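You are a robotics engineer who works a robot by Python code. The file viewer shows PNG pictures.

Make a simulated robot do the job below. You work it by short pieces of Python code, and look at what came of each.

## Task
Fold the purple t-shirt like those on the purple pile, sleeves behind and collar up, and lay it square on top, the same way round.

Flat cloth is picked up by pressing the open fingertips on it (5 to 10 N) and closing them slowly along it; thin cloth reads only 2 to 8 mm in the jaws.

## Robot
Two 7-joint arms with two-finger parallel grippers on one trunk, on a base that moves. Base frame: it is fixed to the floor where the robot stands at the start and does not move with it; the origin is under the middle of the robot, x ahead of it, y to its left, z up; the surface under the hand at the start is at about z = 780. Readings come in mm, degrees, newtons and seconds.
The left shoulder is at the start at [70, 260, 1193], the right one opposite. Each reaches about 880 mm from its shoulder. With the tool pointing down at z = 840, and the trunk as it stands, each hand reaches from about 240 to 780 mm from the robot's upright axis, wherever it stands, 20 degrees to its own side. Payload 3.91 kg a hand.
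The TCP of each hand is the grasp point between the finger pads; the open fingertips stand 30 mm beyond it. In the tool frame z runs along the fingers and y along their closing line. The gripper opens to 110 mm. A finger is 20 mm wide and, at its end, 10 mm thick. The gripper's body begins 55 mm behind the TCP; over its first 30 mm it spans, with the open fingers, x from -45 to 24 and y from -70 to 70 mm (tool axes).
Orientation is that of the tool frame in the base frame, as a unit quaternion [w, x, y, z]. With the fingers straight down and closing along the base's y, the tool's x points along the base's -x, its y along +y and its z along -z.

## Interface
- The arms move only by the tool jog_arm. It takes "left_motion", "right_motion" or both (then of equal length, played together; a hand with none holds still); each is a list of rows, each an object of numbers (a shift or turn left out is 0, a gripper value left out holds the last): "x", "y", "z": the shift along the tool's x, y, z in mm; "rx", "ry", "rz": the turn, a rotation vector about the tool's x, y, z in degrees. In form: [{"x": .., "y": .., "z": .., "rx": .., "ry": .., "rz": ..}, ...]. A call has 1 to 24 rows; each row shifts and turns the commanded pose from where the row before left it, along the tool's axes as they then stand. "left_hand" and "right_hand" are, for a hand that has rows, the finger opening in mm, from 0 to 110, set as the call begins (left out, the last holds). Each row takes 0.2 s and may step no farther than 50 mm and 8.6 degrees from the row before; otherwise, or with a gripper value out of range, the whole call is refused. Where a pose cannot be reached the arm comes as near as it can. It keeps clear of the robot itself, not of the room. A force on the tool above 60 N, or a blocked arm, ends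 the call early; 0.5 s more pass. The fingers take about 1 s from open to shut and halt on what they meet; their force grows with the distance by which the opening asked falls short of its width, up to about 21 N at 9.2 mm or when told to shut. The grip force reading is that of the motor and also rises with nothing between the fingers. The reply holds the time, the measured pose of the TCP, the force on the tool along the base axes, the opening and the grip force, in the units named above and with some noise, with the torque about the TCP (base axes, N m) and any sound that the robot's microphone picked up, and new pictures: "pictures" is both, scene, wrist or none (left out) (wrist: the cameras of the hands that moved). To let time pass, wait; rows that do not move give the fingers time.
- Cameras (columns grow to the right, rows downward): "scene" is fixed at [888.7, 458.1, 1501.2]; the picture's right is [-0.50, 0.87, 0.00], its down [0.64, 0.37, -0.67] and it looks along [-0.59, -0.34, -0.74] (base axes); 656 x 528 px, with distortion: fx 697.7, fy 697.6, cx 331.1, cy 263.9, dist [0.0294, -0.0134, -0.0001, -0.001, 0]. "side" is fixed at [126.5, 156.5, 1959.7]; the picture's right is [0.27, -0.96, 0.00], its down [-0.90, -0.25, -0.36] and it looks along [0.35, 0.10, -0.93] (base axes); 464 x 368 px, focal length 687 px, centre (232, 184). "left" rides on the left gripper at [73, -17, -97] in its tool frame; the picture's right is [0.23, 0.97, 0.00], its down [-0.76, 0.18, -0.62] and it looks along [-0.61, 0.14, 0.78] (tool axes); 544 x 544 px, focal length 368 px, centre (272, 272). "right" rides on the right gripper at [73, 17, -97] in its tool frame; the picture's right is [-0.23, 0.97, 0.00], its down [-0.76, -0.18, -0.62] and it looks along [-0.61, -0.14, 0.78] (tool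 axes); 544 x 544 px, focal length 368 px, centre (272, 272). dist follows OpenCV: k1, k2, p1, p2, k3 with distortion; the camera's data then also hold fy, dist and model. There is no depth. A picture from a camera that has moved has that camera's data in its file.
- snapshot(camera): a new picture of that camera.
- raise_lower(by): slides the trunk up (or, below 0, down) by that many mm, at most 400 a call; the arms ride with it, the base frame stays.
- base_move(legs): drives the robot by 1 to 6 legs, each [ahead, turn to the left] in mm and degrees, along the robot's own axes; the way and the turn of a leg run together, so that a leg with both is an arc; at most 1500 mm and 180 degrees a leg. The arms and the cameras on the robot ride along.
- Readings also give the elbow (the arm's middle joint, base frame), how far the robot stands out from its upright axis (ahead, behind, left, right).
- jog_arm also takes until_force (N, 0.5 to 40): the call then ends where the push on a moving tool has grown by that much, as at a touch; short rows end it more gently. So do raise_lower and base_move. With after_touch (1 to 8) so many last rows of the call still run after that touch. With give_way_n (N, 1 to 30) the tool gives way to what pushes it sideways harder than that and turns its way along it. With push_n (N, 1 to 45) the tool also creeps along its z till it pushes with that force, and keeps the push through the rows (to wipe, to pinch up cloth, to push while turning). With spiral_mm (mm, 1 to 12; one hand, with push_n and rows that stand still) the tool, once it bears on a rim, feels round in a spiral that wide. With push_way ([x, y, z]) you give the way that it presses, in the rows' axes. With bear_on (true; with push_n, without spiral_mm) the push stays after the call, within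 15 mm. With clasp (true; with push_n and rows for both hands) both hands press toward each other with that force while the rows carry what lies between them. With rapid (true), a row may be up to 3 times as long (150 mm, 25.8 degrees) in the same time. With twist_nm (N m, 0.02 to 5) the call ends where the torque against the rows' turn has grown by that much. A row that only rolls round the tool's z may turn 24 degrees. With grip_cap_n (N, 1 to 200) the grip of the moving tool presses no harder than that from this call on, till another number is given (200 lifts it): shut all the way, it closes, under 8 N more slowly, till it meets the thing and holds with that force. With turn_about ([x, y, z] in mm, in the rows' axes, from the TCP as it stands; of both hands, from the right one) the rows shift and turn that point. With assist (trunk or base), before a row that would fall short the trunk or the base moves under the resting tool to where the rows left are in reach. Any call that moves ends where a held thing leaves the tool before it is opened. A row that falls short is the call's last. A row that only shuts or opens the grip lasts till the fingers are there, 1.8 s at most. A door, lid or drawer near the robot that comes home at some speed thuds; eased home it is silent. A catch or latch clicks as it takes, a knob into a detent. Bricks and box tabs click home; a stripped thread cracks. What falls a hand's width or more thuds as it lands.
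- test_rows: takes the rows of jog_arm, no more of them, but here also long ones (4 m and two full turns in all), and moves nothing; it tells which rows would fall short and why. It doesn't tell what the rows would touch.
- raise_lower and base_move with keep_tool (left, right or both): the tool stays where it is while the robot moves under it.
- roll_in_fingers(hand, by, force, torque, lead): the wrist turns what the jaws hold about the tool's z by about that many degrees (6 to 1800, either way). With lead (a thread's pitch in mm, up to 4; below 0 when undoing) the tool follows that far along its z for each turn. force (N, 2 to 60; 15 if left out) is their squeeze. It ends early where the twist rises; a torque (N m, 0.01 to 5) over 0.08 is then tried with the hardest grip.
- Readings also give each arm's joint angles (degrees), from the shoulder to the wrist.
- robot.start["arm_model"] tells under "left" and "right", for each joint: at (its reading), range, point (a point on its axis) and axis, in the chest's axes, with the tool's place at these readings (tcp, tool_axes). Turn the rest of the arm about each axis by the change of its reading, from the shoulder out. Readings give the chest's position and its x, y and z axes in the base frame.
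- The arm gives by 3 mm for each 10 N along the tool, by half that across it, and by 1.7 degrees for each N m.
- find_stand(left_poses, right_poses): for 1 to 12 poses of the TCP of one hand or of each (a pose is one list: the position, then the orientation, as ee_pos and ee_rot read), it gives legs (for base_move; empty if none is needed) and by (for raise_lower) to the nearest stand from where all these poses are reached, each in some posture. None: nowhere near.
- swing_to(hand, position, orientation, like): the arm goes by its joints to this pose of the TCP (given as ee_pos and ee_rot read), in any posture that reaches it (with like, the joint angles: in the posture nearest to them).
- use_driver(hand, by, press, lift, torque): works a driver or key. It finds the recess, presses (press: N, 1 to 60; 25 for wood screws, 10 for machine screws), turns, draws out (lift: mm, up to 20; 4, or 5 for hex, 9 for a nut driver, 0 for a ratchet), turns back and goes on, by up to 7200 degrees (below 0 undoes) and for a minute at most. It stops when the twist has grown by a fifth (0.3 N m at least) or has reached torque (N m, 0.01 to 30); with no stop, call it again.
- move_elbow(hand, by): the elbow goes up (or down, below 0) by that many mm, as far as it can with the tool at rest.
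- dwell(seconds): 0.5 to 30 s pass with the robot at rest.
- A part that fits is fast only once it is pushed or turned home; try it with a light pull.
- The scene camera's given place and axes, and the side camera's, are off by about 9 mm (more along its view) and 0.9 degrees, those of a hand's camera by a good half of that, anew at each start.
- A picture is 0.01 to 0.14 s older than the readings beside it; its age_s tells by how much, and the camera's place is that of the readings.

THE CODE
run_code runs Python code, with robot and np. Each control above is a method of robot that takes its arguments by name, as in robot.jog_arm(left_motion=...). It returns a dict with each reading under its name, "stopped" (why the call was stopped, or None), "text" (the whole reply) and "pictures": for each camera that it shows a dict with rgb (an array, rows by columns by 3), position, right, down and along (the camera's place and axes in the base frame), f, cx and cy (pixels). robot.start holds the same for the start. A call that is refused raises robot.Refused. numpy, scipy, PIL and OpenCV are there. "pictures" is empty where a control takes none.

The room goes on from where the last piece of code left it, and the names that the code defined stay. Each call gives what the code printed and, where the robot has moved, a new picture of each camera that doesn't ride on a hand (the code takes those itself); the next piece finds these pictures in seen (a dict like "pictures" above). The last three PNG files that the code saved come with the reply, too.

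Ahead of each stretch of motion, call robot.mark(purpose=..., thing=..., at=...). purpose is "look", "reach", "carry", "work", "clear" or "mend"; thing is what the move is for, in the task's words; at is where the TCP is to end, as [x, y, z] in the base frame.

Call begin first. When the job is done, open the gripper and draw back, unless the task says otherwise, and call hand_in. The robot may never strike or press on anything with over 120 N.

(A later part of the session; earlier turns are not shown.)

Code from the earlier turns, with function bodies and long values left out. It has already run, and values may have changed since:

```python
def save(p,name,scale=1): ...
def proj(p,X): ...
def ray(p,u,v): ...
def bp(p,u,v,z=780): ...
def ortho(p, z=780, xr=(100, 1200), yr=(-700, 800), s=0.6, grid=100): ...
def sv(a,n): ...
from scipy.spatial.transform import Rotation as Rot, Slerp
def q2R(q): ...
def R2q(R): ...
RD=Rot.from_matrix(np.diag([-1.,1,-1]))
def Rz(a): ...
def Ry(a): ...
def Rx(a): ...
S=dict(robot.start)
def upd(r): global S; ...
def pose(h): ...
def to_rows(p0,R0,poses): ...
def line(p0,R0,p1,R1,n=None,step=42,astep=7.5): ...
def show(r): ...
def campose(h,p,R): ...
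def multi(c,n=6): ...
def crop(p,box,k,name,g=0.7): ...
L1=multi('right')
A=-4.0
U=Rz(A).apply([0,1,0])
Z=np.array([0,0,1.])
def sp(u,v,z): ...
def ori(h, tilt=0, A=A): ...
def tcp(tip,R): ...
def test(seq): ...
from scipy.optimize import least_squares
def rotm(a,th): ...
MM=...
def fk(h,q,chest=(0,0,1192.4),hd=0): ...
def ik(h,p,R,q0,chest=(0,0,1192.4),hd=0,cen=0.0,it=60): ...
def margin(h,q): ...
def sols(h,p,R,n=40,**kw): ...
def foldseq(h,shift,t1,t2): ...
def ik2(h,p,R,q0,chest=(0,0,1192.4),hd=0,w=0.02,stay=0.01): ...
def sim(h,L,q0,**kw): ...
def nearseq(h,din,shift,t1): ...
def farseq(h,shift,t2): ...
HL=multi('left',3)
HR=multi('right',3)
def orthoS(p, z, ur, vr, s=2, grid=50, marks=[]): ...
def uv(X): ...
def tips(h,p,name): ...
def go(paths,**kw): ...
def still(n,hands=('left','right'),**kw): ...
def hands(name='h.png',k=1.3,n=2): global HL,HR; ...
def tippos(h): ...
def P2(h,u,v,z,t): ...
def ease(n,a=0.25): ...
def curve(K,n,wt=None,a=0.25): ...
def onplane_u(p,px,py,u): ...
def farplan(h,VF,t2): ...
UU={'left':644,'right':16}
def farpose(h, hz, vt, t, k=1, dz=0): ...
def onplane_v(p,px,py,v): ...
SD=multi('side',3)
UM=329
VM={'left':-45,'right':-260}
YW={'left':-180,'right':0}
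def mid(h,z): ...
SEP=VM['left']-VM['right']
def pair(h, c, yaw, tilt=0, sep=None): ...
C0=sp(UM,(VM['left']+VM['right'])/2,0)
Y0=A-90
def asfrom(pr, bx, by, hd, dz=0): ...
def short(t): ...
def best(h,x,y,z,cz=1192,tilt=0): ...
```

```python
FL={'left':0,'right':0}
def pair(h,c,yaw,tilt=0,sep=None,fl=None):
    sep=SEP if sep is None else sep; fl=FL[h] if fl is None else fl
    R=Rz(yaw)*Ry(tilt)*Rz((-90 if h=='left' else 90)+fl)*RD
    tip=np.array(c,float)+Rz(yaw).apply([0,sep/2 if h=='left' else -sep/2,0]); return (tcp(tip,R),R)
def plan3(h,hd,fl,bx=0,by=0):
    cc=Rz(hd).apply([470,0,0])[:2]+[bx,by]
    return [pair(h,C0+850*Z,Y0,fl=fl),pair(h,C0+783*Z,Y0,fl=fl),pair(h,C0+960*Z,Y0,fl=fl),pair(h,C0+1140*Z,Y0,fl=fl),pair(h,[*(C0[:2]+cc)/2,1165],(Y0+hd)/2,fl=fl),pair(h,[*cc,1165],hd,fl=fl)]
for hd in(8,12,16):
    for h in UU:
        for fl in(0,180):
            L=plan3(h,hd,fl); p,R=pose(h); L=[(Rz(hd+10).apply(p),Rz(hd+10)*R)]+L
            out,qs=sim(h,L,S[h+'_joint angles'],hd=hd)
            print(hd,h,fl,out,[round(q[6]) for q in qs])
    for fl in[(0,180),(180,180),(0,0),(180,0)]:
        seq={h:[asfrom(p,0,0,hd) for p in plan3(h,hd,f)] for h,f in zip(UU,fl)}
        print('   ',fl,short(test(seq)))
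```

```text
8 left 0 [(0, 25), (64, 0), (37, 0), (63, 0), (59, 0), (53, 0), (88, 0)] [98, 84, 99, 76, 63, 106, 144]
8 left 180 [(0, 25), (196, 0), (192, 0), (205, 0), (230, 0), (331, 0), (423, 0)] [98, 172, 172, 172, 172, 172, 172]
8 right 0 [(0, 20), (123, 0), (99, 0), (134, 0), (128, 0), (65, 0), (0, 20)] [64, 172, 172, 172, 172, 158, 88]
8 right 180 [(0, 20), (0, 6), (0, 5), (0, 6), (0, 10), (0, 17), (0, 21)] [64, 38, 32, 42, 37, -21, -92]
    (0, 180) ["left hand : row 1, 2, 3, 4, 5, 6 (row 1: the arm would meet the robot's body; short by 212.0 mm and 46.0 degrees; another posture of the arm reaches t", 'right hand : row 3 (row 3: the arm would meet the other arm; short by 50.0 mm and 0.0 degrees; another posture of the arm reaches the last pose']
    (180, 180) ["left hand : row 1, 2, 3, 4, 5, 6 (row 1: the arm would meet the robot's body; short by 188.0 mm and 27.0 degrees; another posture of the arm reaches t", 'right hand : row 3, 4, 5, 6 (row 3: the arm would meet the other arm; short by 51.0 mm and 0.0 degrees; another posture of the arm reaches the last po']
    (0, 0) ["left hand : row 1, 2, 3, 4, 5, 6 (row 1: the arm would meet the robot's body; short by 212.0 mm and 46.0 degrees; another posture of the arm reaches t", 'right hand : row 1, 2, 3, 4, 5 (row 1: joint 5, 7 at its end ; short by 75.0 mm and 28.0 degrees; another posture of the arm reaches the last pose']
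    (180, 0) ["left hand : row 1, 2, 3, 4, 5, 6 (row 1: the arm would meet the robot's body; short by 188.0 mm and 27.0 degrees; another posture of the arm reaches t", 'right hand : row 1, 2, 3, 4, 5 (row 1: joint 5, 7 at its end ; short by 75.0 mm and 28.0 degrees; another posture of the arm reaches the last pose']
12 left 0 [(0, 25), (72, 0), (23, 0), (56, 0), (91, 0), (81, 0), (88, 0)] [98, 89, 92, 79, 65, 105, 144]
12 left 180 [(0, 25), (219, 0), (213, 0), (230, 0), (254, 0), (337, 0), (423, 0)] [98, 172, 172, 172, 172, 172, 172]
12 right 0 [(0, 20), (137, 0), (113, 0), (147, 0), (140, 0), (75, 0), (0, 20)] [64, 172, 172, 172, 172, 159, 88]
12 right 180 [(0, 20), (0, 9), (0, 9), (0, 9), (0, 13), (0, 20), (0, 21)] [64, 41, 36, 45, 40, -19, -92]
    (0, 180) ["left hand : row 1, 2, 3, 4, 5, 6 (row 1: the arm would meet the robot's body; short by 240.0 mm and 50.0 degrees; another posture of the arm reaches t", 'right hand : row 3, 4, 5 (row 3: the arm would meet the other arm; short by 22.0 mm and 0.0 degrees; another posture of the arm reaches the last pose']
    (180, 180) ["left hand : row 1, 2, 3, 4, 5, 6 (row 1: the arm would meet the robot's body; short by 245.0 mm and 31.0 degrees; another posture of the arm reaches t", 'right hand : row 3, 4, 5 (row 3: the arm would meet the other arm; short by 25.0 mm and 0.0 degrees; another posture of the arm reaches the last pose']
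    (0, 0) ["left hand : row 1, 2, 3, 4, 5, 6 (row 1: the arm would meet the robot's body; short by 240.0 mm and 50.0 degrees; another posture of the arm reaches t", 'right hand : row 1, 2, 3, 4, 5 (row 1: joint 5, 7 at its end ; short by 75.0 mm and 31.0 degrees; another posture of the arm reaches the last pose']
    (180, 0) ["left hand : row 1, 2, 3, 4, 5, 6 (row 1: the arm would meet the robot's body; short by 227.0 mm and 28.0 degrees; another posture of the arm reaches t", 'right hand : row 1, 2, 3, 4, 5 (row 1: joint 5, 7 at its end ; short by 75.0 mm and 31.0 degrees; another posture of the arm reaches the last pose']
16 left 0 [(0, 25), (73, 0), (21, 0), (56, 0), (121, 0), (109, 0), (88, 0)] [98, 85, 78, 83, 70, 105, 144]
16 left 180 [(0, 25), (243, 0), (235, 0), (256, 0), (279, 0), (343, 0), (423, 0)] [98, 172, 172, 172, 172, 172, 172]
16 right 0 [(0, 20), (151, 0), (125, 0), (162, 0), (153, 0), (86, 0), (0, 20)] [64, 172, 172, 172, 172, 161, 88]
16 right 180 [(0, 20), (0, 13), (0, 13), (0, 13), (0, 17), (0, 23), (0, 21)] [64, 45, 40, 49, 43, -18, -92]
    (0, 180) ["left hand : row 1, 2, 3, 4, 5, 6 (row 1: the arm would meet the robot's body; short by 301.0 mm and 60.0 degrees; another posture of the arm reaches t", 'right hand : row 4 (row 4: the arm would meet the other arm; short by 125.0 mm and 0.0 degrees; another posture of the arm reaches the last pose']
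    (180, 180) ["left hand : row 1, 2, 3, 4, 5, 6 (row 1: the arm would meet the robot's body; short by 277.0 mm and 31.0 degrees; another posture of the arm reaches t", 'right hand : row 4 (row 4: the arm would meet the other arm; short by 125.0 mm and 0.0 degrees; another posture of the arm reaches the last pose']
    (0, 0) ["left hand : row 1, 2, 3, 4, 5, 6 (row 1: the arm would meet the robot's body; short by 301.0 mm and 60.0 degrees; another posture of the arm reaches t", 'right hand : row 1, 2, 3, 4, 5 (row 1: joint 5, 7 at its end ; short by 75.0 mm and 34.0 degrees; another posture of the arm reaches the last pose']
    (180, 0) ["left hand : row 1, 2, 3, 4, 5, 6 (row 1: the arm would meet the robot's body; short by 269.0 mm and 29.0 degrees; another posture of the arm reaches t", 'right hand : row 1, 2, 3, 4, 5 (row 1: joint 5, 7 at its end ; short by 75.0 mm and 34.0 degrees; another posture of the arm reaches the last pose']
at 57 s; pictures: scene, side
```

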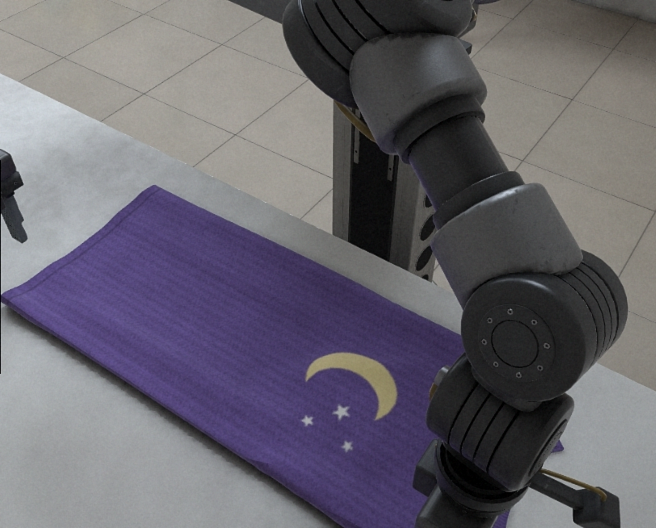

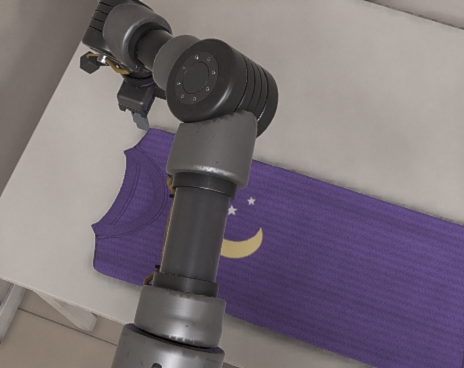

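```python
def bestb(h,x,y,z,q0,cz=1192,tilt=0):
    sg=1 if h=='left' else -1
    R=Ry(tilt)*Rz(-90*sg)*RD
    old=MM[h]['rng'].copy(); MM[h]['rng'][6]=[-720,720]
    q,e,_=ik2(h,tcp([x,y,z],R),R,q0,chest=(0,0,cz),stay=0.0005); m=margin(h,q) if e<2 else -e
    MM[h]['rng']=old
    return m,q
for nm,q0 in(('in',[100,0,120,95,58,10,80]),('out',[100,20,-120,95,-60,10,0])):
  for z in(783,1165):
    print('left hand',nm,'z',z,' y:',list(range(-50,351,50)))
    for x in range(300,651,70):
        print(x,[ round(b) for b,q in [bestb('left',x,y,z,q0) for y in range(-50,351,50)]])
```

```text
left hand in z 783  y: [-50, 0, 50, 100, 150, 200, 250, 300, 350]
300 [-285, -232, -182, -137, -95, -55, -15, 3, 5]
370 [-204, -240, -193, -149, -105, -63, -21, 3, 9]
440 [-140, -144, -176, -138, -98, -57, -16, 3, 7]
510 [-79, -84, -105, -106, -74, -38, 0, 3, 7]
580 [-29, -27, -43, -59, -36, -6, 0, 5, 10]
650 [-25, 0, 0, -5, 0, 2, 6, 12, 17]
left hand in z 1165  y: [-50, 0, 50, 100, 150, 200, 250, 300, 350]
300 [-291, -242, -195, -151, -112, -83, -59, -30, -35]
370 [-284, -231, -181, -137, -96, -57, -20, 0, 0]
440 [-258, -206, -156, -109, -74, -39, -4, 0, 4]
510 [-201, -160, -114, -69, -38, -11, 1, 5, 9]
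580 [-140, -105, -62, -15, 0, 0, 3, 7, 10]
650 [-89, -62, -42, -30, -20, -13, -9, -7, -8]
left hand out z 783  y: [-50, 0, 50, 100, 150, 200, 250, 300, 350]
300 [6, 12, 17, 11, 7, 4, 2, 3, 5]
370 [11, 17, 21, 21, 19, 16, 15, 15, 17]
440 [12, 19, 22, 22, 22, 21, 20, 19, 19]
510 [11, 19, 21, 21, 21, 21, 21, 20, 19]
580 [4, 14, 19, 20, 21, 21, 20, 20, 20]
650 [-28, -5, 9, 18, 19, 19, 19, 19, 18]
left hand out z 1165  y: [-50, 0, 50, 100, 150, 200, 250, 300, 350]
300 [20, 24, 17, 12, 7, 4, 3, 3, 1]
370 [19, 24, 23, 21, 19, 16, 13, 9, 5]
440 [15, 22, 22, 21, 19, 16, 14, 11, 8]
510 [9, 17, 21, 20, 18, 17, 15, 11, 7]
580 [1, 7, 12, 13, 12, 10, 8, 5, 1]
650 [-41, -29, -20, -14, -9, -7, -8, -11, -17]
at 57 s; pictures: none, as the robot has not moved
```

```python
FL={'left':0,'right':180}
QO={'left':[110,20,-110,110,-60,20,90],'right':[110,20,-110,110,-60,20,-90]}
PY=-697
def lay(h,t0=20,t1=15): return [pair(h,[320,PY,1170],0,t0),pair(h,[500,PY,1010],0,(t0+t1)/2),pair(h,[680,PY,828],0,t1),pair(h,[705,PY,860],0,5)]
res=[]
for bx in(70,110,150):
  for by in(-480,):
    for hd in(-5,-13,-21):
      for cz in(1130,1192,1250):
        o=[sim(h,lay(h),QO[h],chest=(bx,by,cz),hd=hd)[0] for h in UU]
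        print(bx,by,hd,cz,o)
```

```text
70 -480 -5 1130 [[(0, 18), (0, 11), (34, 0), (23, 0)], [(0, 0), (0, 9), (5, 0), (0, 7)]]
70 -480 -5 1192 [[(0, 17), (0, 11), (41, 0), (27, 0)], [(0, 7), (0, 11), (6, 0), (0, 9)]]
70 -480 -5 1250 [[(0, 16), (0, 11), (52, 0), (34, 0)], [(0, 5), (0, 11), (13, 0), (0, 9)]]
70 -480 -13 1130 [[(0, 24), (0, 22), (5, 0), (0, 6)], [(0, 6), (0, 10), (33, 0), (9, 0)]]
70 -480 -13 1192 [[(0, 25), (0, 23), (10, 0), (1, 6)], [(0, 11), (0, 13), (35, 0), (10, 0)]]
70 -480 -13 1250 [[(0, 24), (0, 22), (19, 0), (1, 0)], [(0, 13), (0, 15), (43, 0), (15, 0)]]
70 -480 -21 1130 [[(0, 24), (0, 24), (0, 13), (0, 18)], [(0, 9), (0, 8), (62, 0), (39, 0)]]
70 -480 -21 1192 [[(0, 21), (0, 25), (0, 13), (0, 20)], [(0, 14), (0, 12), (66, 0), (41, 0)]]
70 -480 -21 1250 [[(0, 19), (0, 25), (1, 9), (0, 21)], [(0, 16), (0, 14), (75, 0), (48, 0)]]
110 -480 -5 1130 [[(0, 18), (0, 14), (10, 0), (3, 0)], [(3, 0), (0, 7), (0, 6), (0, 13)]]
110 -480 -5 1192 [[(0, 17), (0, 13), (17, 0), (7, 0)], [(0, 4), (0, 7), (0, 8), (0, 16)]]
110 -480 -5 1250 [[(0, 15), (0, 12), (27, 0), (14, 0)], [(10, 0), (0, 3), (0, 8), (0, 18)]]
110 -480 -13 1130 [[(0, 24), (0, 24), (0, 12), (0, 14)], [(0, 4), (0, 11), (2, 0), (0, 9)]]
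110 -480 -13 1192 [[(0, 21), (0, 23), (0, 10), (0, 14)], [(0, 11), (0, 14), (4, 0), (0, 11)]]
110 -480 -13 1250 [[(0, 19), (0, 22), (1, 6), (0, 12)], [(0, 4), (0, 10), (11, 0), (0, 10)]]
110 -480 -21 1130 [[(0, 16), (0, 23), (0, 21), (0, 20)], [(0, 7), (0, 14), (30, 0), (6, 0)]]
110 -480 -21 1192 [[(0, 12), (0, 20), (0, 22), (0, 20)], [(0, 13), (0, 17), (34, 0), (8, 0)]]
110 -480 -21 1250 [[(0, 10), (0, 20), (0, 22), (0, 20)], [(0, 12), (0, 18), (42, 0), (14, 0)]]
150 -480 -5 1130 [[(0, 17), (0, 15), (1, 2), (0, 4)], [(6, 0), (0, 5), (0, 12), (0, 17)]]
150 -480 -5 1192 [[(0, 15), (0, 14), (1, 0), (0, 4)], [(14, 0), (1, 0), (0, 14), (0, 20)]]
150 -480 -5 1250 [[(0, 13), (0, 13), (8, 0), (0, 2)], [(50, 0), (24, 0), (0, 16), (0, 22)]]
150 -480 -13 1130 [[(0, 16), (0, 23), (0, 17), (0, 18)], [(0, 3), (0, 10), (0, 8), (0, 15)]]
150 -480 -13 1192 [[(0, 12), (0, 20), (0, 16), (0, 18)], [(0, 3), (0, 7), (0, 9), (0, 17)]]
150 -480 -13 1250 [[(0, 11), (0, 20), (0, 14), (0, 17)], [(11, 0), (0, 2), (0, 8), (0, 18)]]
150 -480 -21 1130 [[(0, 7), (0, 14), (0, 22), (0, 21)], [(0, 6), (0, 14), (1, 0), (0, 10)]]
150 -480 -21 1192 [[(0, 3), (0, 12), (0, 22), (0, 21)], [(0, 10), (0, 14), (3, 0), (0, 12)]]
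150 -480 -21 1250 [[(0, 2), (0, 11), (0, 22), (0, 21)], [(0, 4), (0, 10), (10, 0), (0, 11)]]
at 57 s; pictures: none, as the robot has not moved
```

```python
HD=13
def rf(x,y,z,hd=-10): return Rz(hd).apply([x,y,z])
Rr=Rz(-10-HD)*pair('right',C0,Y0)[1]
def eline(h,p1,R1,n):
    p0,R0=pose(h); sl=Slerp([0,1],Rot.concatenate([R0,R1])); return [(p0+(np.array(p1)-p0)*t,sl(t)) for t in ease(n)]
paths={'left':eline('left',rf(570,350,1020),pose('left')[1],11),'right':eline('right',rf(385,-10,905),Rr,11)}
t=test(paths);print(t)
if 'every row' in t:
    robot.mark(purpose='reach',thing='purple t-shirt, middle of the strip',at=pair('right',C0+850*Z,Y0)[0].tolist())
    r=go(paths,left_hand=70,right_hand=70);show(r)
    r=upd(robot.base_move(legs=[[0,HD+10]]));show(r)
    pl,Rl=pair('left',C0+965*Z+40*U,Y0)
    q,e,_=ik2('left',pl,Rl,[105,0,-120,85,-60,20,0],chest=S['chest position'],hd=HD);print(q.round(),e)
    robot.mark(purpose='reach',thing='purple t-shirt, middle of the strip',at=pl.tolist())
    try:
        r=upd(robot.swing_to(hand='left',position=pl.tolist(),orientation=R2q(Rl),like=q.tolist()));show(r)
    except robot.Refused as ex: print('refused',ex)
```

```text
every row is in reach
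t 60.1 stopped None
left [622.7, 245.1, 1020.7] ypr [-94.1   0.2  -0.2] F [0.1, 0.0, -0.1] w 70.3 g 0.0 q [119.1, -15.5, 125.0, 90.7, 62.9, 27.8, 112.7] el [429.0, 110.0, 1358.0]
right [377.4, -77.3, 905.1] ypr [152.9  -0.2  -0.3] F [0.0, -0.4, 0.0] w 69.5 g 0.1 q [106.6, -3.3, -115.4, 115.8, -59.1, 4.1, 43.4] el [391.0, -283.0, 1288.0]
base [-1.6, -0.0, -9.9] chest [0.2, -0.0, 1193.4]
t 61.8 stopped None
left [474.8, 471.2, 1020.8] ypr [-70.8   0.2  -0.1] F [0.0, 0.2, -0.1] w 70.3 g 0.1 q [119.1, -15.4, 125.0, 90.7, 63.0, 27.8, 112.6] el [350.0, 272.0, 1358.0]
right [378.5, 77.5, 905.2] ypr [176.7  -0.   -0.2] F [0.1, -0.2, 0.0] w 69.5 g 0.1 q [106.7, -3.4, -115.5, 115.8, -59.2, 4.1, 43.1] el [471.0, -104.0, 1289.0]
base [-0.5, 0.4, 13.2] chest [0.8, -0.9, 1193.4]
[ 113.   -5. -125.   69.  -63.   34.  -31.] 0.1952284814902536
refused it found no way there; nothing moved
at 62 s; pictures: scene, side
```

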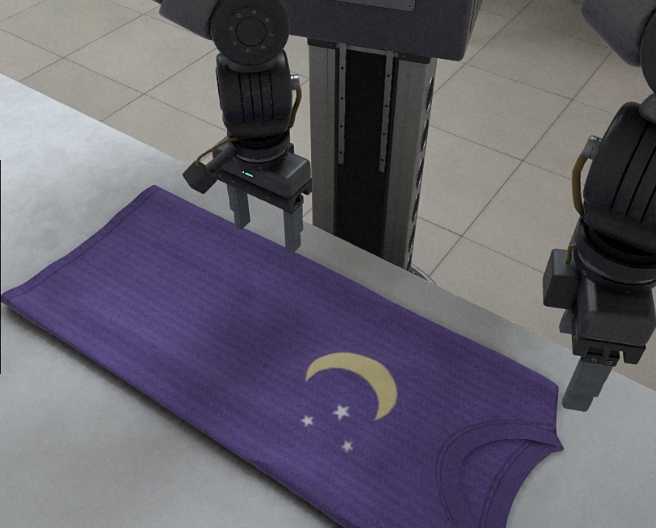

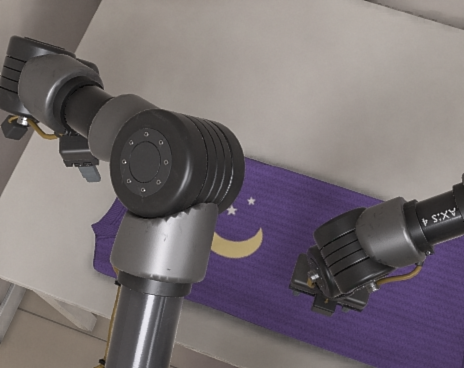

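```python
CH=np.array(S['chest position']); HDm=np.degrees(np.arctan2(S['chest axes'][0][1],S['chest axes'][0][0])); print(HDm)
qa=np.array(S['left_joint angles']); 
def FKL(q): return fk('left',q,CH,HDm)
def dev(q0,q1,n=25):
    a=FKL(q0)[0];b=FKL(q1)[0]; D=0;zm=9e9;zl=9e9;ym=-9e9
    for t in np.linspace(0,1,n):
        p,R,pts,_=FKL(q0+(q1-q0)*t); s=np.clip((p-a)@(b-a)/max((b-a)@(b-a),1),0,1)
        D=max(D,np.linalg.norm(p-a-s*(b-a))); zm=min(zm,p[2]); zl=min(zl,pts[3:,2].min()); ym=max(ym,p[1],pts[:,1].max())
    return D,min(a[2],b[2])-zm,zl,ym
qb=q.copy(); print('direct',np.round(dev(qa,qb)))
from scipy.optimize import minimize
def cost(v):
    d1=dev(qa,v,11);d2=dev(v,qb,11); p=FKL(v)[0]
    return max(d1[0],d2[0])+3*max(0,d1[1]-25)+3*max(0,d2[1]-25)+0.4*np.linalg.norm(p-(FKL(qa)[0]+FKL(qb)[0])/2)+2*max(0,1000-p[2])+0.15*(np.abs(v-qa).sum()+np.abs(v-qb).sum())+2*max(0,930-min(d1[2],d2[2]))
lo,hi=MM['left']['rng'].T
for v0_ in([45,20,0,90,0,0,40],[50,40,0,100,0,-40,40],[60,10,0,70,0,40,40]):
    s=minimize(cost,v0_,method='Powell',bounds=list(zip(lo+10,hi-10)),options=dict(maxfev=700,xtol=1,ftol=1e-2))
    v=s.x; p,R,pts,_=FKL(v); print(v.round(),round(s.fun),p.round(),R[:,2].round(2),pts[3].round(),np.round(dev(qa,v)),np.round(dev(v,qb)))
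```

```text
13.30252404979344
direct [ 893.    0. 1130.  741.]
[ 41.  -4.  -0.  56.   8. 104. -31.] 521 [ 513.  362. 1117.] [-0.37 -0.06  0.93] [280. 306. 931.] [343.   3. 931. 715.] [343.   7. 931. 373.]
[ 32.  28.  12.  59.  24. 105.  17.] 532 [ 373.  612. 1113.] [-0.05 -0.5   0.86] [164. 494. 930.] [254.  18. 930. 768.] [252.   6. 930. 707.]
[ 41.  -5.  -1.  56.   4. 104. -31.] 520 [ 515.  353. 1117.] [-0.37 -0.03  0.93] [281. 301. 931.] [344.   3. 931. 715.] [343.   7. 931. 359.]
at 62 s; pictures: none, as the robot has not moved
```

```python
def fkb(h,Q,chest,hd):
    m=MM[h]; N=len(Q); R=np.repeat(rotm([0,0,1],np.radians(hd))[None],N,0); t=np.repeat(np.array(chest,float)[None],N,0); pts=[]
    for i in range(7):
        pts.append(R@m['pt'][i]+t); a=m['ax'][i]; K=np.array([[0,-a[2],a[1]],[a[2],0,-a[0]],[-a[1],a[0],0]]); th=np.radians(Q[:,i]-m['at'][i])[:,None,None]
        Ri=np.eye(3)+np.sin(th)*K+(1-np.cos(th))*(K@K); t=t+np.einsum('nij,nj->ni',R,m['pt'][i]-Ri@m['pt'][i]); R=R@Ri
    return R@m['tcp']+t,R@m['R'],np.stack(pts,1)
def devb(Q0,Q1,n=11):
    N=len(Q0); T=np.linspace(0,1,n)[None,:,None]; Q=(Q0[:,None]+(Q1-Q0)[:,None]*T).reshape(-1,7)
    p,R,pts=fkb('left',Q,CH,HDm); p=p.reshape(N,n,3); a=p[:,:1];b=p[:,-1:]
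    s=np.clip(((p-a)*(b-a)).sum(-1)/np.maximum(((b-a)**2).sum(-1),1),0,1)
    D=np.linalg.norm(p-a-s[...,None]*(b-a),axis=-1).max(1); sink=np.minimum(a[:,0,2],b[:,0,2])-p[...,2].min(1)
    L=np.linalg.norm(np.diff(p,axis=1),axis=-1).sum(1)
    return D,sink,pts[:,4:,2].min(1).reshape(N,n).min(1),p[...,1].max(1),L,p[...,2].min(1)
from scipy.optimize import differential_evolution
def mk(nv):
    def c(X):
        X=X.T; N=len(X); Qs=[np.repeat(qa[None],N,0)]+[np.c_[X[:,6*k:6*k+6],np.full(N,qa[6]+(qb[6]-qa[6])*(k+1)/(nv+1))] for k in range(nv)]+[np.repeat(qb[None],N,0)]
        tot=0
        for A_,B_ in zip(Qs[:-1],Qs[1:]):
            D,sk,zl,ym,L,zm=devb(A_,B_)
            tot=tot+10*np.maximum(0,D-165)+10*np.maximum(0,sk-30)+5*np.maximum(0,930-zl)+5*np.maximum(0,950-zm)+5*np.maximum(0,ym-660)+0.5*L+2*np.abs(A_-B_)[:,:6].max(1)+0.5*np.abs(A_-B_).sum(1)
        return tot
    return c
VIA={}
for nv in(1,2):
    s=differential_evolution(mk(nv),list(zip(lo[:6]+10,hi[:6]-10))*nv,vectorized=True,updating='deferred',maxiter=250,popsize=12,seed=1,polish=False,tol=1e-3)
    Qs=[qa]+[np.r_[s.x[6*k:6*k+6],qa[6]+(qb[6]-qa[6])*(k+1)/(nv+1)] for k in range(nv)]+[qb]; VIA[nv]=Qs
    print(nv,round(s.fun))
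    for a,b in zip(Qs[:-1],Qs[1:]):
        p,R,pts,_=FKL(b); print('  ',b.round(),p.round(),R[:,2].round(2),pts[3].round(),np.round(np.ravel(devb(a[None],b[None],31))))
```

```text
1 2856
   [ 17.  44.  39.  70. -74. 105.  41.] [ 198.  670. 1167.] [-0.12 -0.43  0.89] [ 39. 562. 955.] [170.  41. 998. 798. 889. 980.]
   [ 113.   -5. -125.   69.  -63.   34.  -31.] [575. 169. 995.] [ 0. -0. -1.] [ 366.  293. 1321.] [166.  11. 988. 670. 987. 984.]
2 1540
   [ 66. -13.  51.  17.  63.  96.  65.] [ 582.  505. 1060.] [-0.08  0.73  0.68] [ 364.  290. 1062.] [ 159.    0.  930.  629.  376. 1021.]
   [ 68.  14. -61.  18. -50.  96.  17.] [ 631.  313. 1035.] [ 0.23 -0.81  0.54] [ 335.  414. 1065.] [ 163.    0.  930.  507.  431. 1035.]
   [ 113.   -5. -125.   69.  -63.   34.  -31.] [575. 169. 995.] [ 0. -0. -1.] [ 366.  293. 1321.] [ 92.   2. 931. 313. 356. 993.]
at 62 s; pictures: none, as the robot has not moved
```

```python
for nv in(1,2):
  for seed in(1,2):
    B=list(zip(lo[:6]+10,hi[:6]-10)); B[5]=(-105,25); B[0]=(-20,120); B[1]=(-15,80)
    s=differential_evolution(mk(nv),B*nv,vectorized=True,updating='deferred',maxiter=250,popsize=12,seed=seed,polish=False,tol=1e-3)
    Qs=[qa]+[np.r_[s.x[6*k:6*k+6],qa[6]+(qb[6]-qa[6])*(k+1)/(nv+1)] for k in range(nv)]+[qb]; VIA[nv,seed]=Qs
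    print(nv,round(s.fun))
    for a,b in zip(Qs[:-1],Qs[1:]):
        p,R,pts,_=FKL(b); print('  ',b.round(),p.round(),R[:,2].round(2),pts[3].round(),np.round(np.ravel(devb(a[None],b[None],31))))
```

```text
1 4074
   [ 20.  44. -19.  87.  74.  25.  41.] [ 352.  680. 1175.] [0.17 0.29 0.94] [ 72. 545. 942.] [277.  33. 939. 797. 980. 989.]
   [ 113.   -5. -125.   69.  -63.   34.  -31.] [575. 169. 995.] [ 0. -0. -1.] [ 366.  293. 1321.] [ 185.   27.  939.  680. 1090.  968.]
1 3795
   [ 120.  -13.   82.   26.   74. -105.   41.] [ 628.  197. 1490.] [ 0.28 -0.95  0.17] [ 337.  287. 1384.] [ 197.    0. 1156.  498.  732. 1021.]
   [ 113.   -5. -125.   69.  -63.   34.  -31.] [575. 169. 995.] [ 0. -0. -1.] [ 366.  293. 1321.] [ 295.    0. 1130.  392. 1632.  995.]
2 1654
   [ 93. -11.  57.  24.  55. -40.  65.] [ 778.  432. 1102.] [ 0.7   0.03 -0.72] [ 384.  310. 1231.] [ 164.    0. 1156.  591.  505. 1021.]
   [ 81.  -5. -46.  23. -48. -41.  17.] [787. 235. 984.] [ 0.62 -0.02 -0.79] [ 386.  299. 1157.] [ 163.    0. 1090.  456.  516.  984.]
   [ 113.   -5. -125.   69.  -63.   34.  -31.] [575. 169. 995.] [ 0. -0. -1.] [ 366.  293. 1321.] [ 162.    0. 1090.  235.  436.  984.]
2 1652
   [ 94.  -8.  56.  21.  56. -41.  65.] [ 770.  454. 1105.] [ 0.68  0.04 -0.73] [ 381.  328. 1237.] [ 164.    0. 1156.  601.  507. 1021.]
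   [ 84.  -5. -49.  22. -46. -42.  17.] [ 800.  261. 1013.] [ 0.66  0.06 -0.75] [ 387.  303. 1174.] [ 165.    0. 1115.  479.  494. 1013.]
   [ 113.   -5. -125.   69.  -63.   34.  -31.] [575. 169. 995.] [ 0. -0. -1.] [ 366.  293. 1321.] [ 164.    0. 1115.  261.  454.  995.]
at 62 s; pictures: none, as the robot has not moved
```

```python
Qs=VIA[2,2]
robot.mark(purpose='reach',thing='purple t-shirt, middle of the strip (left elbow rolls outward on the way)',at=pl.tolist())
for k,qv in enumerate(Qs[1:]):
    if k<2: p,R,_,_=FKL(qv); R=Rot.from_matrix(R)
    else: p,R=pl,Rl
    try:
        r=upd(robot.swing_to(hand='left',position=p.tolist(),orientation=R2q(R),like=qv.tolist()));show(r)
    except robot.Refused as ex: print('refused',k,ex);break
    if np.abs(np.array(S['left_joint angles'])-qv).max()>30: print('other posture');break
```

```text
t 64.3 stopped None
left [770.1, 453.6, 1105.4] ypr [146.7  37.2 -23.9] F [-0.3, 0.7, 0.1] w 70.3 g 0.1 q [94.3, -8.1, 56.8, 21.0, 56.0, -40.5, 64.0] el [381.0, 329.0, 1239.0]
right [378.0, 78.4, 905.4] ypr [ 1.767e+02 -0.000e+00 -1.000e-01] F [-0.1, -0.3, 0.0] w 69.5 g 0.0 q [106.7, -3.4, -115.5, 115.8, -59.2, 4.0, 43.1] el [471.0, -105.0, 1289.0]
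base [-0.5, 0.4, 13.2] chest [0.2, 0.4, 1193.4]
t 67.7 stopped None
left [799.9, 260.6, 1013.1] ypr [-57.8 -21.9  36. ] F [0.1, 0.2, 0.2] w 70.3 g 0.1 q [84.4, -4.9, -49.7, 21.1, -45.6, -40.7, 16.7] el [386.0, 301.0, 1176.0]
right [378.1, 77.9, 905.3] ypr [ 1.767e+02 -0.000e+00 -1.000e-01] F [-0.1, -0.2, -0.1] w 69.5 g 0.0 q [106.7, -3.4, -115.4, 115.8, -59.2, 4.1, 43.1] el [471.0, -105.0, 1289.0]
base [-0.5, 0.4, 13.2] chest [0.3, -0.3, 1193.3]
t 70.3 stopped None
left [575.8, 165.2, 994.6] ypr [176.2  -0.   -0.2] F [0.1, 0.3, 0.0] w 70.3 g 0.1 q [112.1, -5.7, -123.8, 68.0, -64.0, 33.4, -32.2] el [367.0, 289.0, 1318.0]
right [378.1, 77.9, 905.3] ypr [ 1.767e+02 -0.000e+00 -1.000e-01] F [0.0, -0.2, -0.1] w 69.5 g 0.1 q [106.8, -3.3, -115.4, 115.8, -59.3, 4.1, 43.1] el [471.0, -105.0, 1289.0]
base [-0.5, 0.4, 13.2] chest [0.4, -0.3, 1192.8]
at 70 s; pictures: scene, side
```

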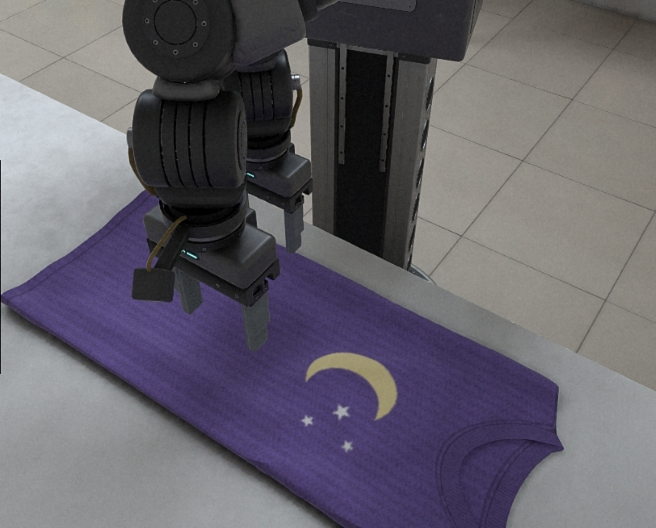

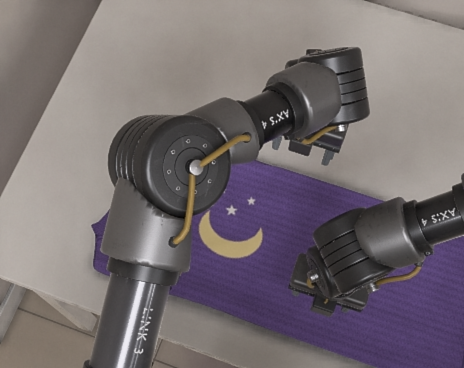

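```python
hands()
sv(np.hstack([orthoS(HL,788,(100,600),(-380,80),s=1.3,marks=[(UM,VM[h]) for h in UU]),orthoS(HR,788,(100,600),(-380,80),s=1.3,marks=[(UM,VM[h]) for h in UU])]),'o1.png')
STAND=(130,-480,-12)
def full(h,cc):
    L=[pair(h,C0+850*Z,Y0),pair(h,C0+786*Z,Y0),pair(h,C0+960*Z,Y0),pair(h,C0+1145*Z,Y0)]
    for t in(0.33,0.66,1): L.append(pair(h,C0*(1-t)+np.array([*cc,0])*t+(1145+25*t)*Z,Y0+(HD+12-Y0)*t))
    L+=[asfrom(p,*STAND) for p in lay(h)]
    return L
for cr in([420,-60],[380,-120],[460,0]):
    print(cr,short(test({h:full(h,rf(*cr,0,HD)[:2]) for h in UU})))
```

```text
[420, -60] ['left hand : row 4 (row 4: the arm would meet the other arm; short by 65.0 mm and 0.0 degrees; another posture of the arm reaches the last pose', 'right hand : row 4 (row 4: the arm would meet the other arm; short by 36.0 mm and 0.0 degrees; another posture of the arm reaches the last pose']
[380, -120] ['left hand : row 4 (row 4: the arm would meet the other arm; short by 65.0 mm and 0.0 degrees; another posture of the arm reaches the last pose', 'right hand : row 4 (row 4: the arm would meet the other arm; short by 36.0 mm and 0.0 degrees; another posture of the arm reaches the last pose']
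[460, 0] ['left hand : row 4 (row 4: the arm would meet the other arm; short by 65.0 mm and 0.0 degrees; another posture of the arm reaches the last pose', 'right hand : row 4 (row 4: the arm would meet the other arm; short by 36.0 mm and 0.0 degrees; another posture of the arm reaches the last pose']
at 70 s; pictures: scene, side, h.png, o1.png
```

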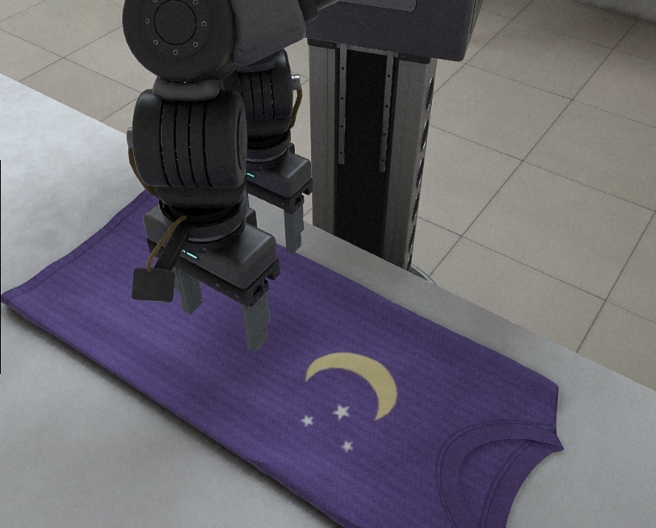

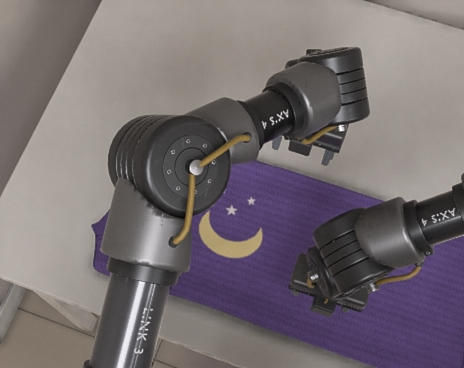

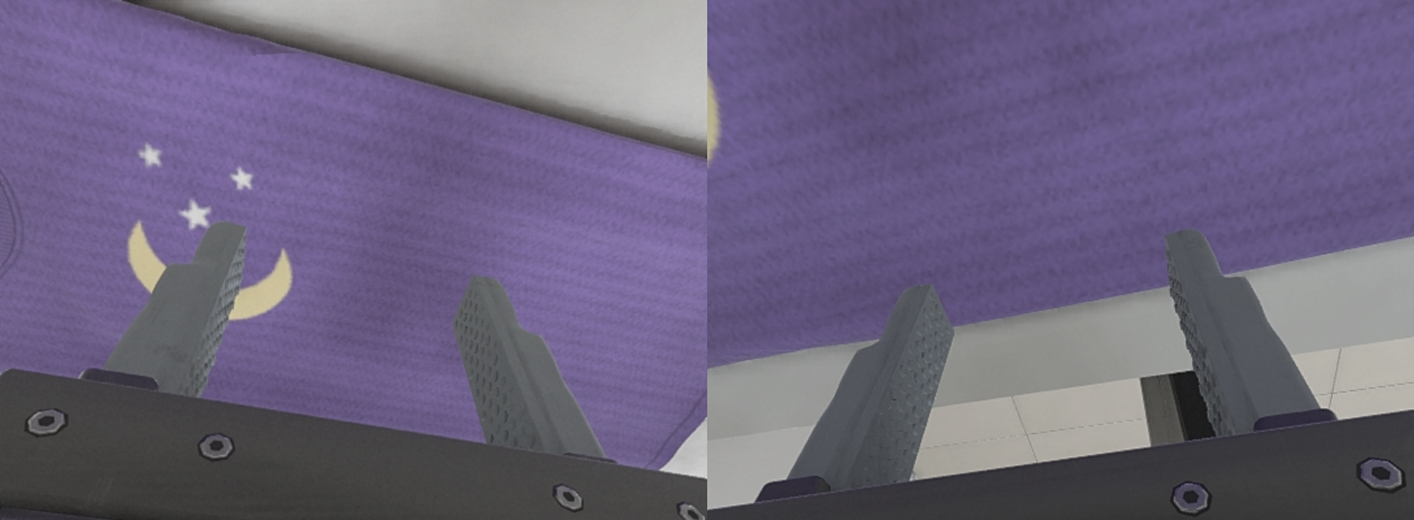

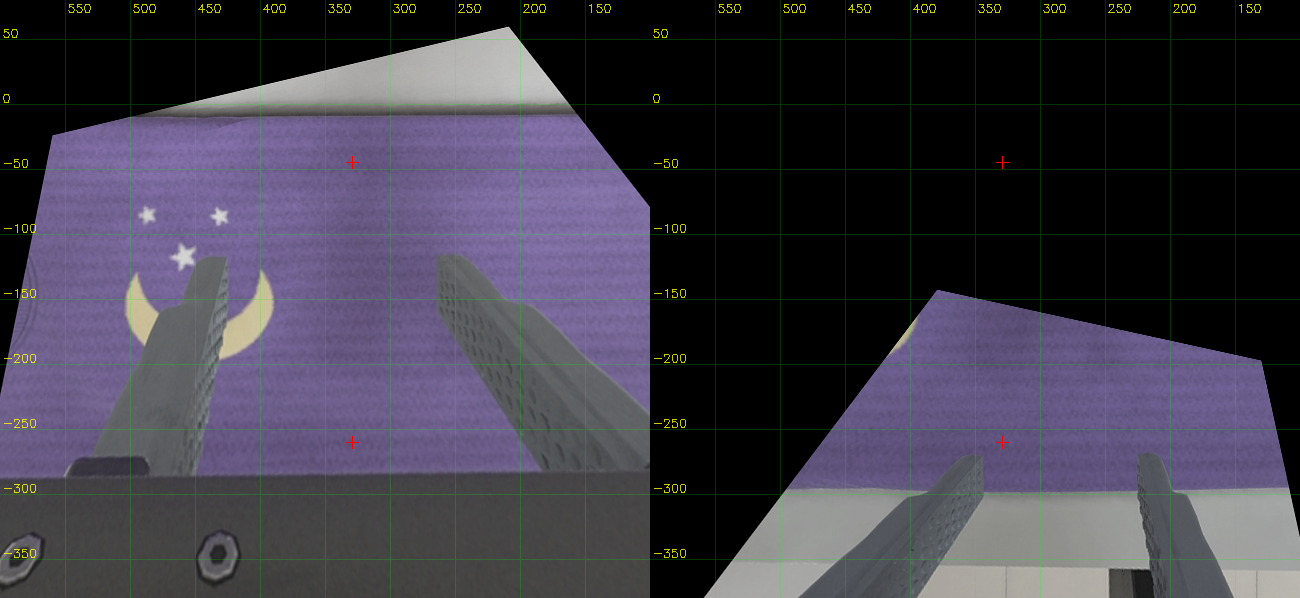

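```python
UM=327; VM={'left':-42,'right':-264}; SEP=VM['left']-VM['right']; C0=sp(UM,-153,0)
CC=rf(420,-60,0,HD)
def liftK():
    # z of the tips, share of the turn, share of the shift
    return [[786,0,0],[900,0,0],[1000,0.02,0.0],[1080,0.09,0.03],[1140,0.22,0.12],[1170,0.5,0.45],[1175,1,1]]
YE=HD+12
def lp(h,z,a,b): return pair(h,C0*(1-b)+CC*b+z*Z,Y0+(YE-Y0)*a)
print(short(test({h:[pair(h,C0+850*Z,Y0)]+[lp(h,*k) for k in liftK()[:-1]]+[lp(h,1175,.75,.73),lp(h,1175,1,1)]+[asfrom(p,*STAND) for p in lay(h)] for h in UU})))
```

```text
['every row is in reach']
at 70 s; pictures: scene, side
```

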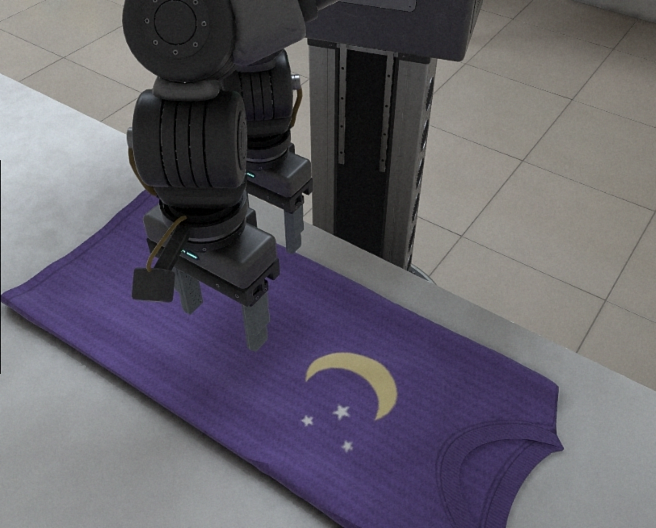

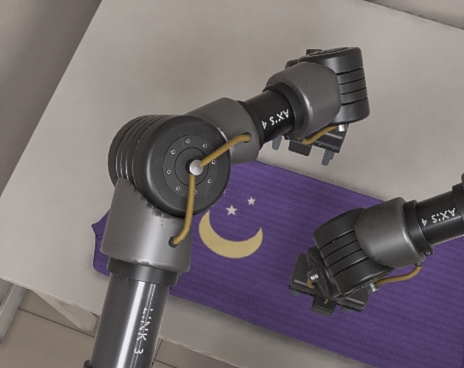

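```python
paths={}
for h in UU:
    p0,R0=pose(h); p1,R1=pair(h,C0+794*Z,Y0)
    K=curve([p0,[*(p0[:2]*0.1+p1[:2]*0.9),p1[2]+45],p1],7); sl=Slerp([0,1],Rot.concatenate([R0,R1]))
    paths[h]=[(k,sl(min(1,(i+1)/4))) for i,k in enumerate(K)]
t=test(paths);print(t)
if 'every row' in t:
    robot.mark(purpose='reach',thing='purple t-shirt, half-way line',at=paths['left'][-1][0].tolist())
    r=go(paths);show(r)
    r=still(9,push_n=8);show(r)
    if all(5<S[h+'_wrist_force'][2]<11 for h in UU):
        robot.mark(purpose='work',thing='purple t-shirt, pinch the half-way line',at=S['left_ee_pos'])
        r=still(3,push_n=8,left_hand=0,right_hand=0,grip_cap_n=7);show(r)
    hands()
```

```text
every row is in reach
t 72.3 stopped None
left [575.9, 123.7, 824.5] ypr [1.756e+02 1.000e-01 3.000e-01] F [-0.1, 0.3, 0.2] w 70.3 g 0.1 q [91.0, -12.6, -124.6, 53.9, -60.9, 20.5, -35.9] el [387.0, 248.0, 1181.0]
right [354.7, 139.4, 824.0] ypr [ 1.762e+02  1.000e-01 -1.000e-01] F [0.1, -0.1, 0.2] w 69.5 g 0.1 q [95.4, -14.4, -119.2, 100.8, -59.0, -0.5, 40.8] el [450.0, -37.0, 1211.0]
base [-0.5, 0.4, 13.2] chest [0.4, -0.1, 1192.6]
t 74.3 stopped None
left [575.7, 123.5, 813.7] ypr [1.756e+02 3.000e-01 1.000e-01] F [-0.4, 1.3, 7.5] w 70.3 g 0.0 q [89.6, -13.3, -125.5, 52.2, -60.2, 20.3, -36.4] el [387.0, 244.0, 1172.0]
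right [353.8, 139.2, 814.2] ypr [ 1.762e+02  1.000e-01 -1.000e-01] F [0.6, -0.8, 8.5] w 69.5 g 0.0 q [94.1, -14.6, -120.2, 99.9, -58.6, -1.3, 40.1] el [450.0, -36.0, 1203.0]
base [-0.5, 0.4, 13.2] chest [-1.1, -0.3, 1192.8]
t 80.5 stopped None
left [575.3, 122.7, 813.6] ypr [1.756e+02 1.000e-01 3.000e-01] F [-0.7, 0.9, 9.1] w 9.1 g 5.7 q [89.5, -13.2, -125.3, 52.1, -60.3, 20.4, -36.6] el [387.0, 244.0, 1172.0]
right [353.8, 138.7, 814.3] ypr [ 1.76e+02  1.00e-01 -0.00e+00] F [0.1, -1.1, 7.1] w 12.9 g 5.1 q [93.9, -14.5, -119.9, 99.8, -59.0, -1.4, 40.3] el [450.0, -37.0, 1202.0]
base [-0.5, 0.4, 13.2] chest [-1.0, -0.5, 1192.7]
at 81 s; pictures: scene, side, h.png
```

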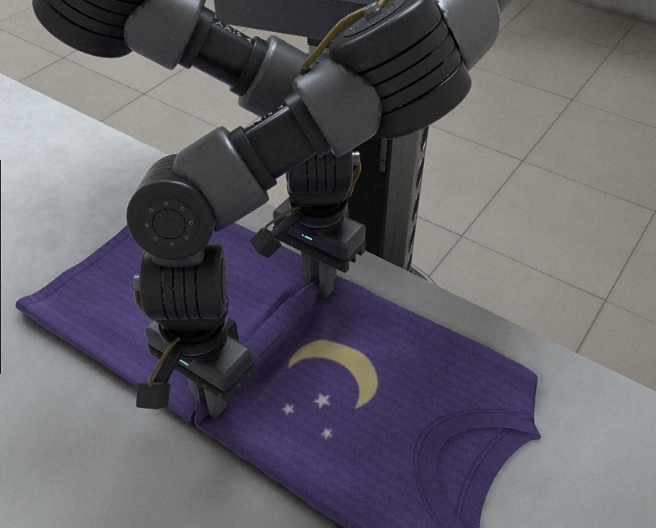

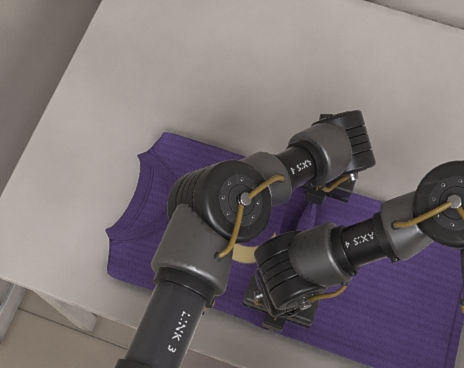

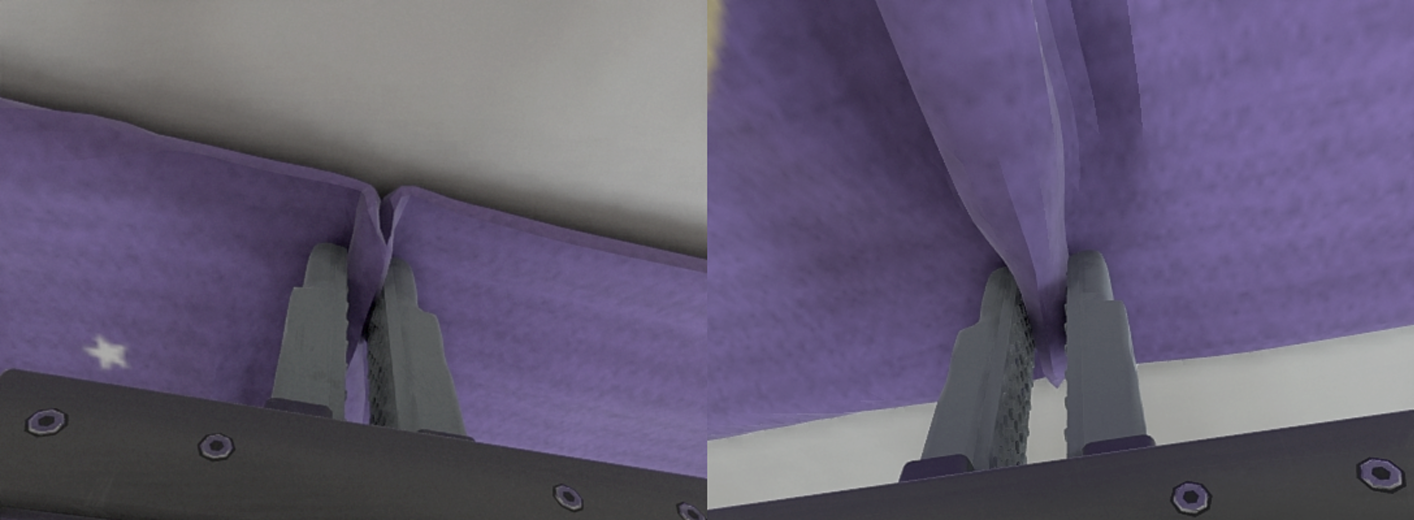

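```python
def lp(h,z,a,b,s=1): return pair(h,C0*(1-b)+CC*b+z*Z,Y0+(YE-Y0)*a,sep=SEP+3*s)
K=curve([[784,0,0,0],[900,0,0,1],[1000,0.02,0.0,1],[1080,0.09,0.03,1],[1140,0.22,0.12,1]],17,wt=[1,300,200,0])
paths={h:[lp(h,*k) for k in K] for h in UU}
t=test(paths);print(t)
if 'every row' in t:
    robot.mark(purpose='work',thing='purple t-shirt, fold in half by lifting the middle',at=paths['left'][-1][0].tolist())
    r=go(paths,grip_cap_n=200,left_hand=0,right_hand=0);show(r)
    hands()
```

```text
every row is in reach
t 84.6 stopped None
left [565.3, 163.2, 1167.0] ypr [-1.577e+02 -0.000e+00  1.000e-01] F [-0.2, 0.4, -0.7] w 6.8 g 18.3 q [130.2, -10.3, -129.7, 60.0, -70.3, 56.9, -15.0] el [315.0, 248.0, 1416.0]
right [356.8, 79.2, 1166.3] ypr [-1.579e+02  0.000e+00 -1.000e-01] F [0.3, -0.1, -0.6] w 9.9 g 20.3 q [136.0, 4.0, -95.7, 113.1, -66.6, 40.7, 16.7] el [386.0, -172.0, 1464.0]
base [-0.5, 0.4, 13.2] chest [0.2, 0.3, 1193.1]
at 85 s; pictures: scene, side, h.png
```

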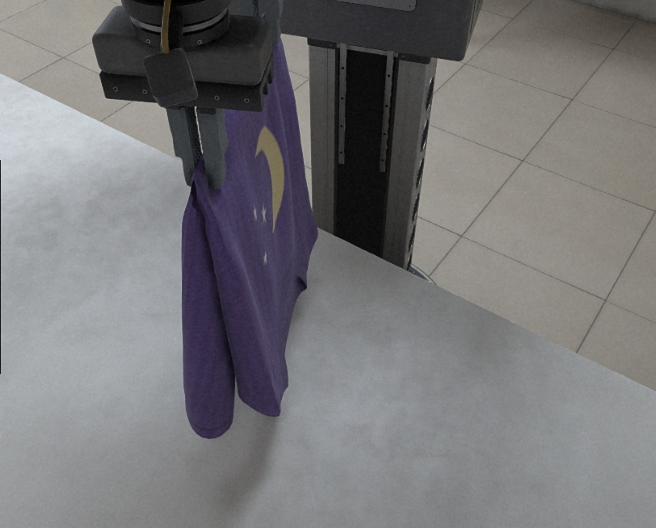

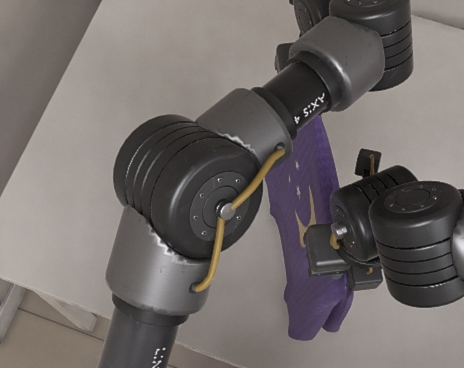

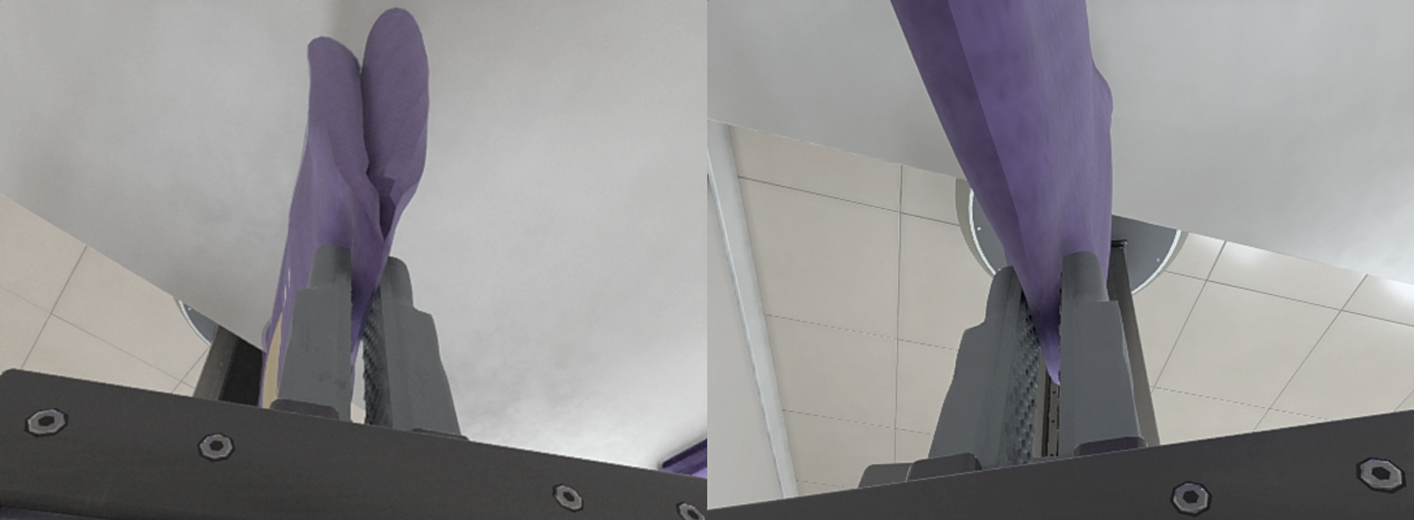

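```python
CR=Rz(12).apply([330-130,PY+480,0]); print(CR)
CC2=rf(CR[0],CR[1],0,HD); c1=C0*.88+CC*.12; y1=Y0+(YE-Y0)*.22
cm=rf(400,-50,0,HD)
K=curve([[c1[0],c1[1],1140,y1,0],[cm[0],cm[1],1170,y1+(YE-y1)*.6,3],[CC2[0],CC2[1],1178,YE,16]],22,wt=[1,1,1,2.5,1],a=0.35)
paths={h:[pair(h,k[:3],k[3],k[4],sep=SEP+3) for k in K] for h in UU}
t=test(paths);print(t)
def drive(x,y,th,legs):
    out=[]
    for d,a in legs:
        for i in range(40):
            th+=a/80; x+=d/40*np.cos(np.radians(th)); y+=d/40*np.sin(np.radians(th)); th+=a/80; out.append((x,y,th))
    return np.array(out)
def clear(tr):
    c=9e9
    for x,y,th in tr:
        for p in[(-55,97),(-55,-97),(-185,97),(-185,-97)]:
            w=Rz(th).apply([*p,0])[:2]+[x,y]; c=min(c,243+0.074*w[1]-w[0])
    return round(c),round(np.hypot(tr[:,0]-213,tr[:,1]+823).min()-280)
s=least_squares(lambda v:drive(0,0,13.3,[[0,v[0]],[v[1],0],[170,-12-13.3-v[0]]])[-1,:2]-STAND[:2],[-95,350])
LEGS=[[0,round(s.x[0],1)],[round(s.x[1]),0],[170,round(-25.3-s.x[0],1)]]; print(LEGS,clear(drive(0,0,13.3,LEGS)))
if 'every row' in t:
    robot.mark(purpose='carry',thing='purple t-shirt, to the purple pile',at=paths['left'][-1][0].tolist())
    r=go(paths);show(r)
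    hands()
```

```text
[ 240.74635705 -170.6756912     0.        ]
every row is in reach
[[0, np.float64(-99.2)], [361, 0], [170, np.float64(73.9)]] (102, 73)
t 91.4 stopped None
left [233.0, -7.8, 1206.5] ypr [-65.    0.2 -15.8] F [0.2, 0.0, -0.7] w 6.5 g 17.8 q [132.1, -2.6, -75.1, 113.8, -61.5, 52.0, 151.6] el [286.0, 286.0, 1451.0]
right [328.5, -211.2, 1207.7] ypr [-65.2  -0.2 -16.1] F [0.0, 0.0, -0.6] w 9.1 g 18.9 q [155.5, 42.3, -110.0, 137.0, -77.0, 66.7, -101.5] el [312.0, -433.0, 1461.0]
base [-0.5, 0.4, 13.2] chest [0.3, -0.2, 1192.7]
at 92 s; pictures: scene, side, h.png
```

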